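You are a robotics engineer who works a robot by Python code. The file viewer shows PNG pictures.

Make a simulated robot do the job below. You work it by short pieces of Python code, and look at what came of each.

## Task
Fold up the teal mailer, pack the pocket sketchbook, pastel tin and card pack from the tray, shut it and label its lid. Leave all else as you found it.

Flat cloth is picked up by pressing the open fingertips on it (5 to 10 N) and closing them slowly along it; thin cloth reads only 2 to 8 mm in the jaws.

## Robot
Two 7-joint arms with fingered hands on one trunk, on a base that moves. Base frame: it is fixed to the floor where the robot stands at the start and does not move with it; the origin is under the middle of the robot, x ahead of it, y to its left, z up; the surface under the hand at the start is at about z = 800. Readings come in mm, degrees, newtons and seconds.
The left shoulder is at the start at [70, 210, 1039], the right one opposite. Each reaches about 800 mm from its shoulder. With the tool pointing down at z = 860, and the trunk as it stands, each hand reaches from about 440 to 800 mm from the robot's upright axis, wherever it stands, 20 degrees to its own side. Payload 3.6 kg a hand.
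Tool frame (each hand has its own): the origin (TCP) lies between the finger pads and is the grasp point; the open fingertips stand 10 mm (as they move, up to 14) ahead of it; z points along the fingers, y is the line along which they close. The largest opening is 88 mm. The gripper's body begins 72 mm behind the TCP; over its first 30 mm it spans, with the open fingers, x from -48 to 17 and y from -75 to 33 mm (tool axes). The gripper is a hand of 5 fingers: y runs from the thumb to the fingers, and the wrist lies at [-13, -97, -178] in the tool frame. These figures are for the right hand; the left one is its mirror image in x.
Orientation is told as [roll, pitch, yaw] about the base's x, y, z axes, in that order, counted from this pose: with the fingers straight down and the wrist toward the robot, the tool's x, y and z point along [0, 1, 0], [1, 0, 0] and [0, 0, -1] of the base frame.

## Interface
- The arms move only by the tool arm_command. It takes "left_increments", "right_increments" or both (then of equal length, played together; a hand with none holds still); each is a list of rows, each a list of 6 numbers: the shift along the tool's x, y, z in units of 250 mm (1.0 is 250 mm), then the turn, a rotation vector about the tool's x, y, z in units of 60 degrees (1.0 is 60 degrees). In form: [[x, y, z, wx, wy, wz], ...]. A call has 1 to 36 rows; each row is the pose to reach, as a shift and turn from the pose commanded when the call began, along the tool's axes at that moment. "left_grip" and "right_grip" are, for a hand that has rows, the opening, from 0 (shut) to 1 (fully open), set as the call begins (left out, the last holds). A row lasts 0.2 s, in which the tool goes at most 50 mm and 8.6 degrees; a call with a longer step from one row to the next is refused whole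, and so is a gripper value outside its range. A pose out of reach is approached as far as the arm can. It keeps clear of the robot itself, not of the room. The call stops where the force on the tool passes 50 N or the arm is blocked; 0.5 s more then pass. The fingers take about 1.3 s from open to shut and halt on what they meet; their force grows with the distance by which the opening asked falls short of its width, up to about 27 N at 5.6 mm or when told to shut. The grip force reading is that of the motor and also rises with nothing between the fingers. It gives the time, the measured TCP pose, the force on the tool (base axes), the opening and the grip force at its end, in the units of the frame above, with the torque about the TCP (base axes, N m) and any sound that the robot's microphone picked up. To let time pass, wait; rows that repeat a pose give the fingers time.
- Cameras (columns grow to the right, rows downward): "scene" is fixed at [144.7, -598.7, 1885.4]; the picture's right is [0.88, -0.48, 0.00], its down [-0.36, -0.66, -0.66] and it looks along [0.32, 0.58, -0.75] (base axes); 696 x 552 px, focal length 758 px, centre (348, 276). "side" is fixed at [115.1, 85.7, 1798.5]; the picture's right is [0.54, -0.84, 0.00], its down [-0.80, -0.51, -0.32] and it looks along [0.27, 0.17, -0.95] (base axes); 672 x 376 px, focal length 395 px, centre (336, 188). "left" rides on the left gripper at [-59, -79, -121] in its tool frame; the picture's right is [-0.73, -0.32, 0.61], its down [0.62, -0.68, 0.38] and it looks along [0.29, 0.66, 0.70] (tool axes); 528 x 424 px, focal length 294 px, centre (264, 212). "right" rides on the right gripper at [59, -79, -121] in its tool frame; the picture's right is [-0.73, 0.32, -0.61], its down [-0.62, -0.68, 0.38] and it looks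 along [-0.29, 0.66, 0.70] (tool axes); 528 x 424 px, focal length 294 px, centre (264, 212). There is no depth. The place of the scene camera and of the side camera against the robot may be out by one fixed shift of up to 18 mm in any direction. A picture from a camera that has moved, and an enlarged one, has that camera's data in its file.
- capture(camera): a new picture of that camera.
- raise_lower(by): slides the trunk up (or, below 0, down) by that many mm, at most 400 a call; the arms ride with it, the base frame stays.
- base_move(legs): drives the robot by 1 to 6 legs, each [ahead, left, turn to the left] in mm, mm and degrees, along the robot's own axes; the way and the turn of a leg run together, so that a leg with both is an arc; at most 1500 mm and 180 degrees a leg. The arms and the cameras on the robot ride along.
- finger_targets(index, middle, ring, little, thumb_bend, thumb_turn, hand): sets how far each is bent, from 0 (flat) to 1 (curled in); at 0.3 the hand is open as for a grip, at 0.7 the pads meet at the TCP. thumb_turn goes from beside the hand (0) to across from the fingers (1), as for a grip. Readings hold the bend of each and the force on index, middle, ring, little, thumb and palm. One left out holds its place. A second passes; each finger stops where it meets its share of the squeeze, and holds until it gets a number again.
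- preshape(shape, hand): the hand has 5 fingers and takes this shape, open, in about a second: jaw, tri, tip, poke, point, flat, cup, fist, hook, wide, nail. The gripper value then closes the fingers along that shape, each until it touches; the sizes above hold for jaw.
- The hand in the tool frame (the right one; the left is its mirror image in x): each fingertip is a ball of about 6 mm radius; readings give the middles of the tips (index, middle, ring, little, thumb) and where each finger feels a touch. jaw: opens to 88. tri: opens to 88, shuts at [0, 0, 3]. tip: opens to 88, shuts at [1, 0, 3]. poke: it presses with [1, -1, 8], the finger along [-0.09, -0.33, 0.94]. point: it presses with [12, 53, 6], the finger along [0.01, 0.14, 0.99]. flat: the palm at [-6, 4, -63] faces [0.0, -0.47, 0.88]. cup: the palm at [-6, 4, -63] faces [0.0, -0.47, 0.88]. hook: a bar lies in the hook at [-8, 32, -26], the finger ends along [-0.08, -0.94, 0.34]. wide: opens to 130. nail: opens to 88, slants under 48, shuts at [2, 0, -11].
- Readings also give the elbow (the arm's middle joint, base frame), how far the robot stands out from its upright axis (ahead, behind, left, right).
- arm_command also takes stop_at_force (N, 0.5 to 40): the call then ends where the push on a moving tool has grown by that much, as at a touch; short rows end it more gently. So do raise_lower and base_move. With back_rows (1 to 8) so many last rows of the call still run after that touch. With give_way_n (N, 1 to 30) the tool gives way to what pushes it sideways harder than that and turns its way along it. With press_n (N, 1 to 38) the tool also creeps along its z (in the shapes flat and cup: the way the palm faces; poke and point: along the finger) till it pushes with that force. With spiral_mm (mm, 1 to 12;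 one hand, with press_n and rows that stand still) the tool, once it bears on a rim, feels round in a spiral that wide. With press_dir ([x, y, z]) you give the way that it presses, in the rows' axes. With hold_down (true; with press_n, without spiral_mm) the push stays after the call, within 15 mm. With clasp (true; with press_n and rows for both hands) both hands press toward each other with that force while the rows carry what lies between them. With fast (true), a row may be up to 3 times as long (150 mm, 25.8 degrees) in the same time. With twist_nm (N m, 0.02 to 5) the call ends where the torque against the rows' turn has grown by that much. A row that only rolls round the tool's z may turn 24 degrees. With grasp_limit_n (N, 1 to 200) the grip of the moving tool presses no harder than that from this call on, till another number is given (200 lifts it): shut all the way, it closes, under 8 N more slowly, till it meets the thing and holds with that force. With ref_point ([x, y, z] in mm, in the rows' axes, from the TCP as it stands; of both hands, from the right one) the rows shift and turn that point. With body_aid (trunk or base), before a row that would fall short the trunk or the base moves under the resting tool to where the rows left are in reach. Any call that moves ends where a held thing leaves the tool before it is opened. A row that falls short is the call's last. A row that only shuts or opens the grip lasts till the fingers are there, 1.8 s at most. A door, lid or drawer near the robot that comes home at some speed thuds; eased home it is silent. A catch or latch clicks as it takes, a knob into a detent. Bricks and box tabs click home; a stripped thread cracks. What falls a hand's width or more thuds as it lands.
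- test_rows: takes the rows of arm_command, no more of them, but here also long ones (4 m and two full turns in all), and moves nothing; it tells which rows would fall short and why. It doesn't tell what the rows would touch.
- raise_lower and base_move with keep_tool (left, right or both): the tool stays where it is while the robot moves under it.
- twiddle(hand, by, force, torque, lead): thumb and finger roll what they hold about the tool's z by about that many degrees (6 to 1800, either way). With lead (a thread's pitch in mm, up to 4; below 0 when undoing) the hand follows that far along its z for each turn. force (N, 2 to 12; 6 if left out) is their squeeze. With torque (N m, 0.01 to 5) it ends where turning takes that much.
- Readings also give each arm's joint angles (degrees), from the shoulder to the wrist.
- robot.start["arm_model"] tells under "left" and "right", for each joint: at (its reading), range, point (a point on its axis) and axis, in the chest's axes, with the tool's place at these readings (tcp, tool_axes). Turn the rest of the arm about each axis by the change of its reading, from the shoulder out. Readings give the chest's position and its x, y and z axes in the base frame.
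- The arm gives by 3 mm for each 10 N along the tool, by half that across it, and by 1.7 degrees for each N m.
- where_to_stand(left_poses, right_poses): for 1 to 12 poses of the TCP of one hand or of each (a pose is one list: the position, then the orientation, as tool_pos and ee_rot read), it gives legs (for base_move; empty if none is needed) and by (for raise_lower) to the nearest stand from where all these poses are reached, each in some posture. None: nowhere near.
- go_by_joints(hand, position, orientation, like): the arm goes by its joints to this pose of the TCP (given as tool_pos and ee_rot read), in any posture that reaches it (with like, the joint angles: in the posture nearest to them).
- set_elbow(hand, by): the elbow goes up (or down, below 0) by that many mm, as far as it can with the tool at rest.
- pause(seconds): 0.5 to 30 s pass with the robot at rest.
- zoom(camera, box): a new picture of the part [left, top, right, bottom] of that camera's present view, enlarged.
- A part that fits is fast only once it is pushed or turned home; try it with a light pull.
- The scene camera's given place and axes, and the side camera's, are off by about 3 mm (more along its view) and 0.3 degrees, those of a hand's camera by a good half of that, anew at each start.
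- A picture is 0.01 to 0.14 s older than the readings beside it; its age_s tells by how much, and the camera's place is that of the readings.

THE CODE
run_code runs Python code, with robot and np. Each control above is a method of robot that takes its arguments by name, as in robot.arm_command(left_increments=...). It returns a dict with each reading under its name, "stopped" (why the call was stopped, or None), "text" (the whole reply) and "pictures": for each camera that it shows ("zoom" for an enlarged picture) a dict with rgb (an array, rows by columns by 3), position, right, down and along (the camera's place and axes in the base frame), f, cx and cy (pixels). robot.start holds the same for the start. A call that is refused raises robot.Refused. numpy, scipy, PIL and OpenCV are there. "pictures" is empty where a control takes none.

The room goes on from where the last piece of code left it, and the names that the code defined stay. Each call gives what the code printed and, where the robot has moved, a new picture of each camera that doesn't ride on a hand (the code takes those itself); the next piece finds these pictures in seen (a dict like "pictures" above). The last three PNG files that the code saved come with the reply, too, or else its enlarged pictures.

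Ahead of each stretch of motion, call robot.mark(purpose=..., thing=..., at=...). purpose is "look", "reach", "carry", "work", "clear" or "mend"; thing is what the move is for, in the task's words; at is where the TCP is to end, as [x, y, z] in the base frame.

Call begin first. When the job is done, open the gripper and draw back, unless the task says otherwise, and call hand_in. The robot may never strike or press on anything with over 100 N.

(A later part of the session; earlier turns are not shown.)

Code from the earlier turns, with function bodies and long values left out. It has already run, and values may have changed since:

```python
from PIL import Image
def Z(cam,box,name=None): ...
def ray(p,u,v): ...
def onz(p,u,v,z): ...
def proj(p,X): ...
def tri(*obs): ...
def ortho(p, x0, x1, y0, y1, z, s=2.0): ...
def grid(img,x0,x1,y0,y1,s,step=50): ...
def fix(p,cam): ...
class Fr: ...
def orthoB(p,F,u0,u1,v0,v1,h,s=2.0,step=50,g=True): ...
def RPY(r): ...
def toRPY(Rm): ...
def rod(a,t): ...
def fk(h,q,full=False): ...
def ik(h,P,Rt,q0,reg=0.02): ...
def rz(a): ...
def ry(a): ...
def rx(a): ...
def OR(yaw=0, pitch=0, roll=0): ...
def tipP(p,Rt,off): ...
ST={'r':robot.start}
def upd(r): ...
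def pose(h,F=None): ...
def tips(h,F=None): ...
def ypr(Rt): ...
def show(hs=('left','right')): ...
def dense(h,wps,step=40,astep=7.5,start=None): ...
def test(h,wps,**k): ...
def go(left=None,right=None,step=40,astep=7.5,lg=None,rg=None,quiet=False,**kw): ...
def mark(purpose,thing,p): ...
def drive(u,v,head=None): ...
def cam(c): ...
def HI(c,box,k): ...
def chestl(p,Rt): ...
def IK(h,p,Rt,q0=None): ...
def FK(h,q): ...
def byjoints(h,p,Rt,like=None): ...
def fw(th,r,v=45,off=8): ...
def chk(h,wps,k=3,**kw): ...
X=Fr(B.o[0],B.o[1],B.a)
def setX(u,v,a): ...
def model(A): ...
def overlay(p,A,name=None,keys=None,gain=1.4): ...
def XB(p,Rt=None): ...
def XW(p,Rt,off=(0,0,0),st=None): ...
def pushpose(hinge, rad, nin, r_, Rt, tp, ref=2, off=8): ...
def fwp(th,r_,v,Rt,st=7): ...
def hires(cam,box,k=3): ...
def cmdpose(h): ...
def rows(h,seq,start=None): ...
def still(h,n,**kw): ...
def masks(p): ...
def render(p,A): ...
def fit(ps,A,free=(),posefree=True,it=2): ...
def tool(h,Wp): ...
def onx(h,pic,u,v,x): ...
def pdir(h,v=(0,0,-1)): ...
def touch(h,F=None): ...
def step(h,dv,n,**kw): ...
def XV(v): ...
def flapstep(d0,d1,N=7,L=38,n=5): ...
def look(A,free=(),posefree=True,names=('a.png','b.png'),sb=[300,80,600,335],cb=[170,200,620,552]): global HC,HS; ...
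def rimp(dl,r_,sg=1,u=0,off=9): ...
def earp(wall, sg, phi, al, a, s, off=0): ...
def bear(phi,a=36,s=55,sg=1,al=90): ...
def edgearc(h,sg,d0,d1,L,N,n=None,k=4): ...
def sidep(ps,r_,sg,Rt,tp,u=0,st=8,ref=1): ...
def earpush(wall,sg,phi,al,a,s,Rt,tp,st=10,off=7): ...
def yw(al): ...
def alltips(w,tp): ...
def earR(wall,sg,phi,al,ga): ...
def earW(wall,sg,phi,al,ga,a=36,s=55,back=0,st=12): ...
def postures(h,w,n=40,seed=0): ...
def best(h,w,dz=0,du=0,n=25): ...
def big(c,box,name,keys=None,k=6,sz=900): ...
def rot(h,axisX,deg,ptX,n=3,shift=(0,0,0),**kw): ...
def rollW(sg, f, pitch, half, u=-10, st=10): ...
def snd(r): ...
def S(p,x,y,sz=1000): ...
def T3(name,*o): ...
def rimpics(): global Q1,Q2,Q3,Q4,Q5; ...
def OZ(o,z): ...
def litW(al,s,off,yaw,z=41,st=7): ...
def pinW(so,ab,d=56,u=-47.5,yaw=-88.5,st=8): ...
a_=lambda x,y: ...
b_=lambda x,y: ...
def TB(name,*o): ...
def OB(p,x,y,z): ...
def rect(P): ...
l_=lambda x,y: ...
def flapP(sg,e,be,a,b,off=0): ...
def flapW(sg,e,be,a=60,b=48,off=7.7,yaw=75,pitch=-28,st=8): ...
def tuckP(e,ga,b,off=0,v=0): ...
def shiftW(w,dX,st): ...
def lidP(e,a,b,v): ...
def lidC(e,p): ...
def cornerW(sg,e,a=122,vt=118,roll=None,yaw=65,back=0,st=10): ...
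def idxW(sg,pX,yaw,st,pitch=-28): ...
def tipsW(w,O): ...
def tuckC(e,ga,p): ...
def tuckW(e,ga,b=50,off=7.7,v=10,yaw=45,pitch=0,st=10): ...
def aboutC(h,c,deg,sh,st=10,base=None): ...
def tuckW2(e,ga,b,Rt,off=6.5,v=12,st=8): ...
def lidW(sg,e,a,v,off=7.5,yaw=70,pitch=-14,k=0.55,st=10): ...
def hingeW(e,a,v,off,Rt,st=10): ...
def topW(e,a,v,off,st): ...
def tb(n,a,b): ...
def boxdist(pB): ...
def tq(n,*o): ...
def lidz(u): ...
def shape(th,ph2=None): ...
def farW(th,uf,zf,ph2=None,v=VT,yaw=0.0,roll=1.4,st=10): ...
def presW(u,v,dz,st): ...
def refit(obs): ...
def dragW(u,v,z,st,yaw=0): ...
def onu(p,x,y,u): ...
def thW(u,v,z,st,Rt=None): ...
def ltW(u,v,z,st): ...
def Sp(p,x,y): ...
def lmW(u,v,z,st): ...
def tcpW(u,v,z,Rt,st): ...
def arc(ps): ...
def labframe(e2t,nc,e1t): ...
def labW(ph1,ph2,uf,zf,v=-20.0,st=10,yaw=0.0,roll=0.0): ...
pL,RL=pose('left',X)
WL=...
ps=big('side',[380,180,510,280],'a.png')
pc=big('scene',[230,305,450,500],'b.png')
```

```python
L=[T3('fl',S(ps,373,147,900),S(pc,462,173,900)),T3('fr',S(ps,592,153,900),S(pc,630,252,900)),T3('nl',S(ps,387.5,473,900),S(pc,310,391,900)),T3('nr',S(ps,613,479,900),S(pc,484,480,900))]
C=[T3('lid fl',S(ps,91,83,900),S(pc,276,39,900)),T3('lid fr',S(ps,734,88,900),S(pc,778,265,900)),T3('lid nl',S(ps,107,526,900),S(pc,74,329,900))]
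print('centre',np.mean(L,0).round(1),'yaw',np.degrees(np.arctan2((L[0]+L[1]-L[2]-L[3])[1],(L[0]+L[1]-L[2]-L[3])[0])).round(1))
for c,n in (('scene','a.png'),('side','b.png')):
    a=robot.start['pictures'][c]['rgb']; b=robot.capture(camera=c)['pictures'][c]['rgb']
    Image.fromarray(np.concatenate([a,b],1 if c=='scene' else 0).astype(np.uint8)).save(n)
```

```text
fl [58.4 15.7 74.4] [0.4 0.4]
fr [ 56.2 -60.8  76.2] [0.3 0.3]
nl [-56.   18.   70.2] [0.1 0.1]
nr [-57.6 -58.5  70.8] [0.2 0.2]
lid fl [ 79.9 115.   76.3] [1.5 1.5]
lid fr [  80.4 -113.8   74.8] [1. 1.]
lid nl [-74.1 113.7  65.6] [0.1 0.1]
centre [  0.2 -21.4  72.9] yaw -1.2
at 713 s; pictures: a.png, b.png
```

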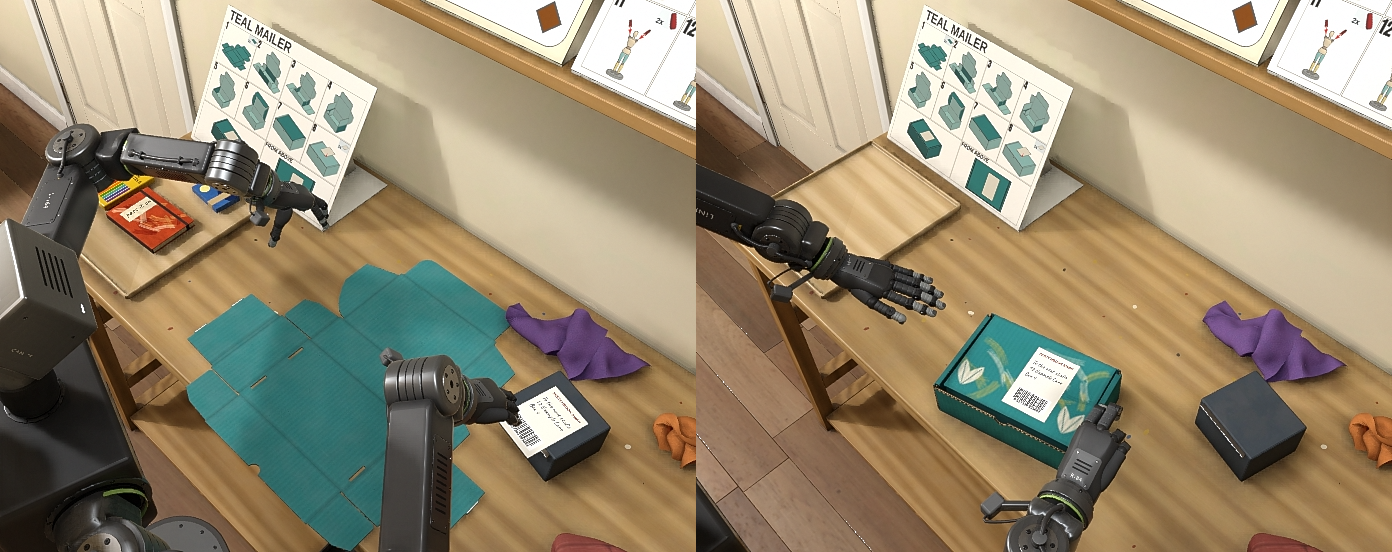

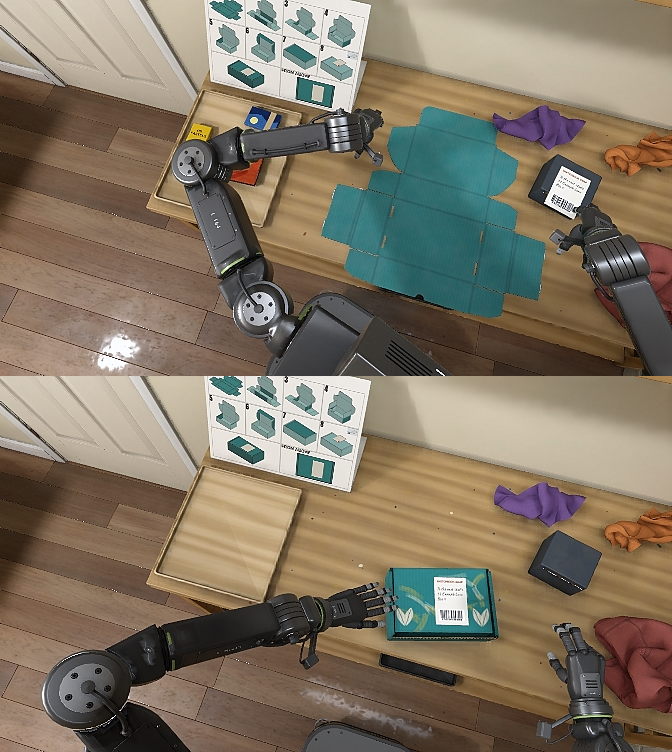

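```python
pL,RL=pose('left'); pR,RR=pose('right')
WL=[(pL+np.array([-5,25,30]),rz(8)@RL,20)]; WR=[(pR+np.array([-10,-25,30]),RR,20)]
test('left',WL); test('right',WR)
mark('clear','teal mailer',WR[-1][0])
r=go(left=WL,right=WR,lg=1.0,rg=1.0)
ps=big('side',[380,180,510,280],'a.png'); pc=big('scene',[230,305,450,500],'b.png')
```

```text
left 2 left hand would fall short: row 1, 2 (row 1: joint 3, 7 at its end (1 is at the shoulder); short by 19.0 mm and 4.0 degrees; another posture of the arm reaches the last pose; with body_aid the robot looks for a place from which the rows are in reach)
left fingertips at the last pose, as now bent (base frame): [[327.0, 112.0, 1041.0], [343.0, 125.0, 1037.0], [346.0, 145.0, 1038.0], [338.0, 170.0, 1045.0], [281.0, 111.0, 1050.0]]
right 3 every row is in reach
right fingertips at the last pose, as now bent (base frame): [[453.0, -220.0, 1070.0], [460.0, -231.0, 1070.0], [416.0, -276.0, 1078.0], [417.0, -287.0, 1082.0], [417.0, -250.0, 1025.0]]
t 714.1 stopped: None
  ! left hand out of reach, approached as far as the arm can: row 1 (row 1: joint 3, 7 at its end (1 is at the shoulder); short by 19.0 mm and 4.0 degrees)
left tcp [-99.  180.1 170. ] ypr [-54.  -12.6  -0.6] F [ 0.8 -0.  -0.8] gap 0.1 ff [0.0, 0.1, 0.0, 0.0, 0.1, 0.0] q [ 132   59 -148  124  -75   13  172]
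right tcp [ -44.1 -207.1  229.5] ypr [ 16.3 -44.5   0.2] F [-0.4  0.2  0.3] gap 81.4 ff [0.1, 0.0, 0.0, 0.0, 0.0, 0.1] q [ 48  80 -61 134  -5 -36  85]
at 714 s; pictures: scene, side, a.png, b.png
```

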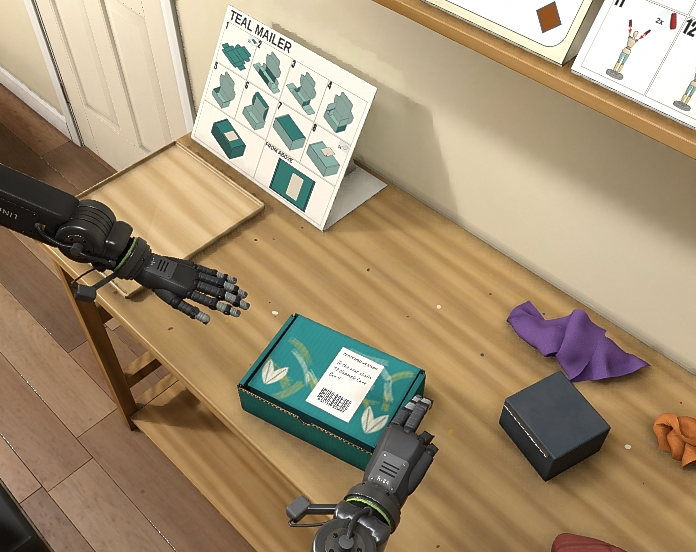

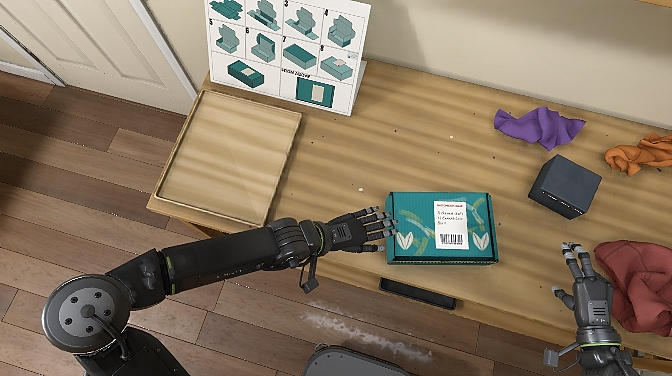

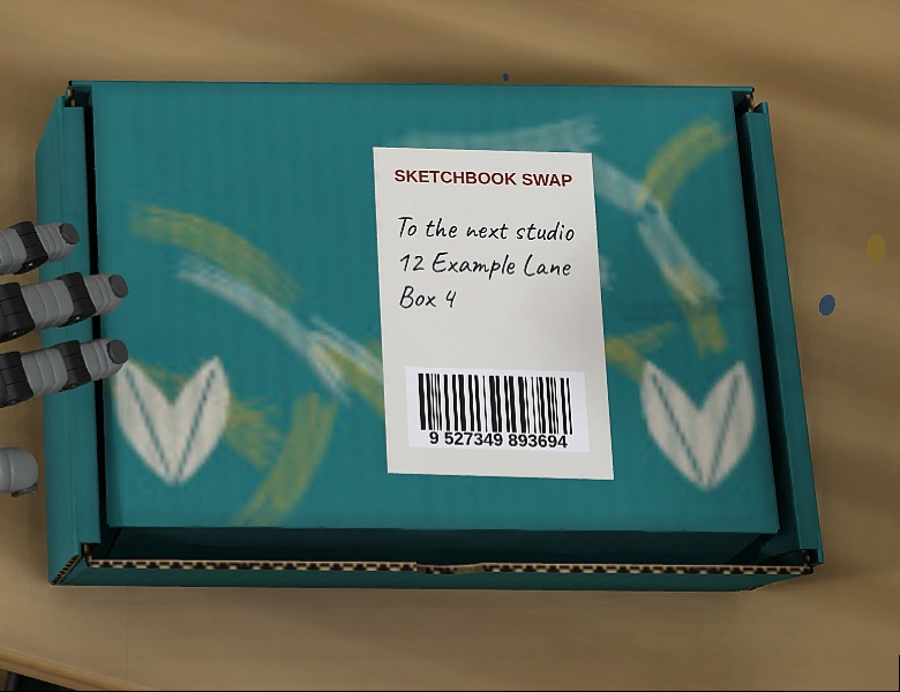

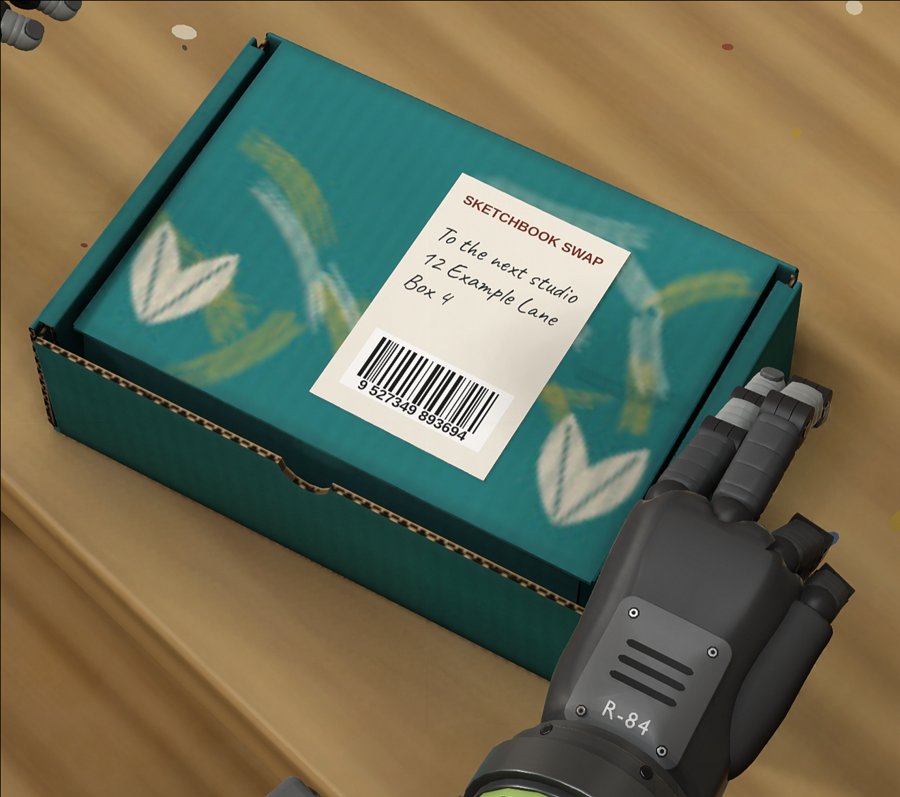

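Request:
hand_in()

```text
Handed in.
```

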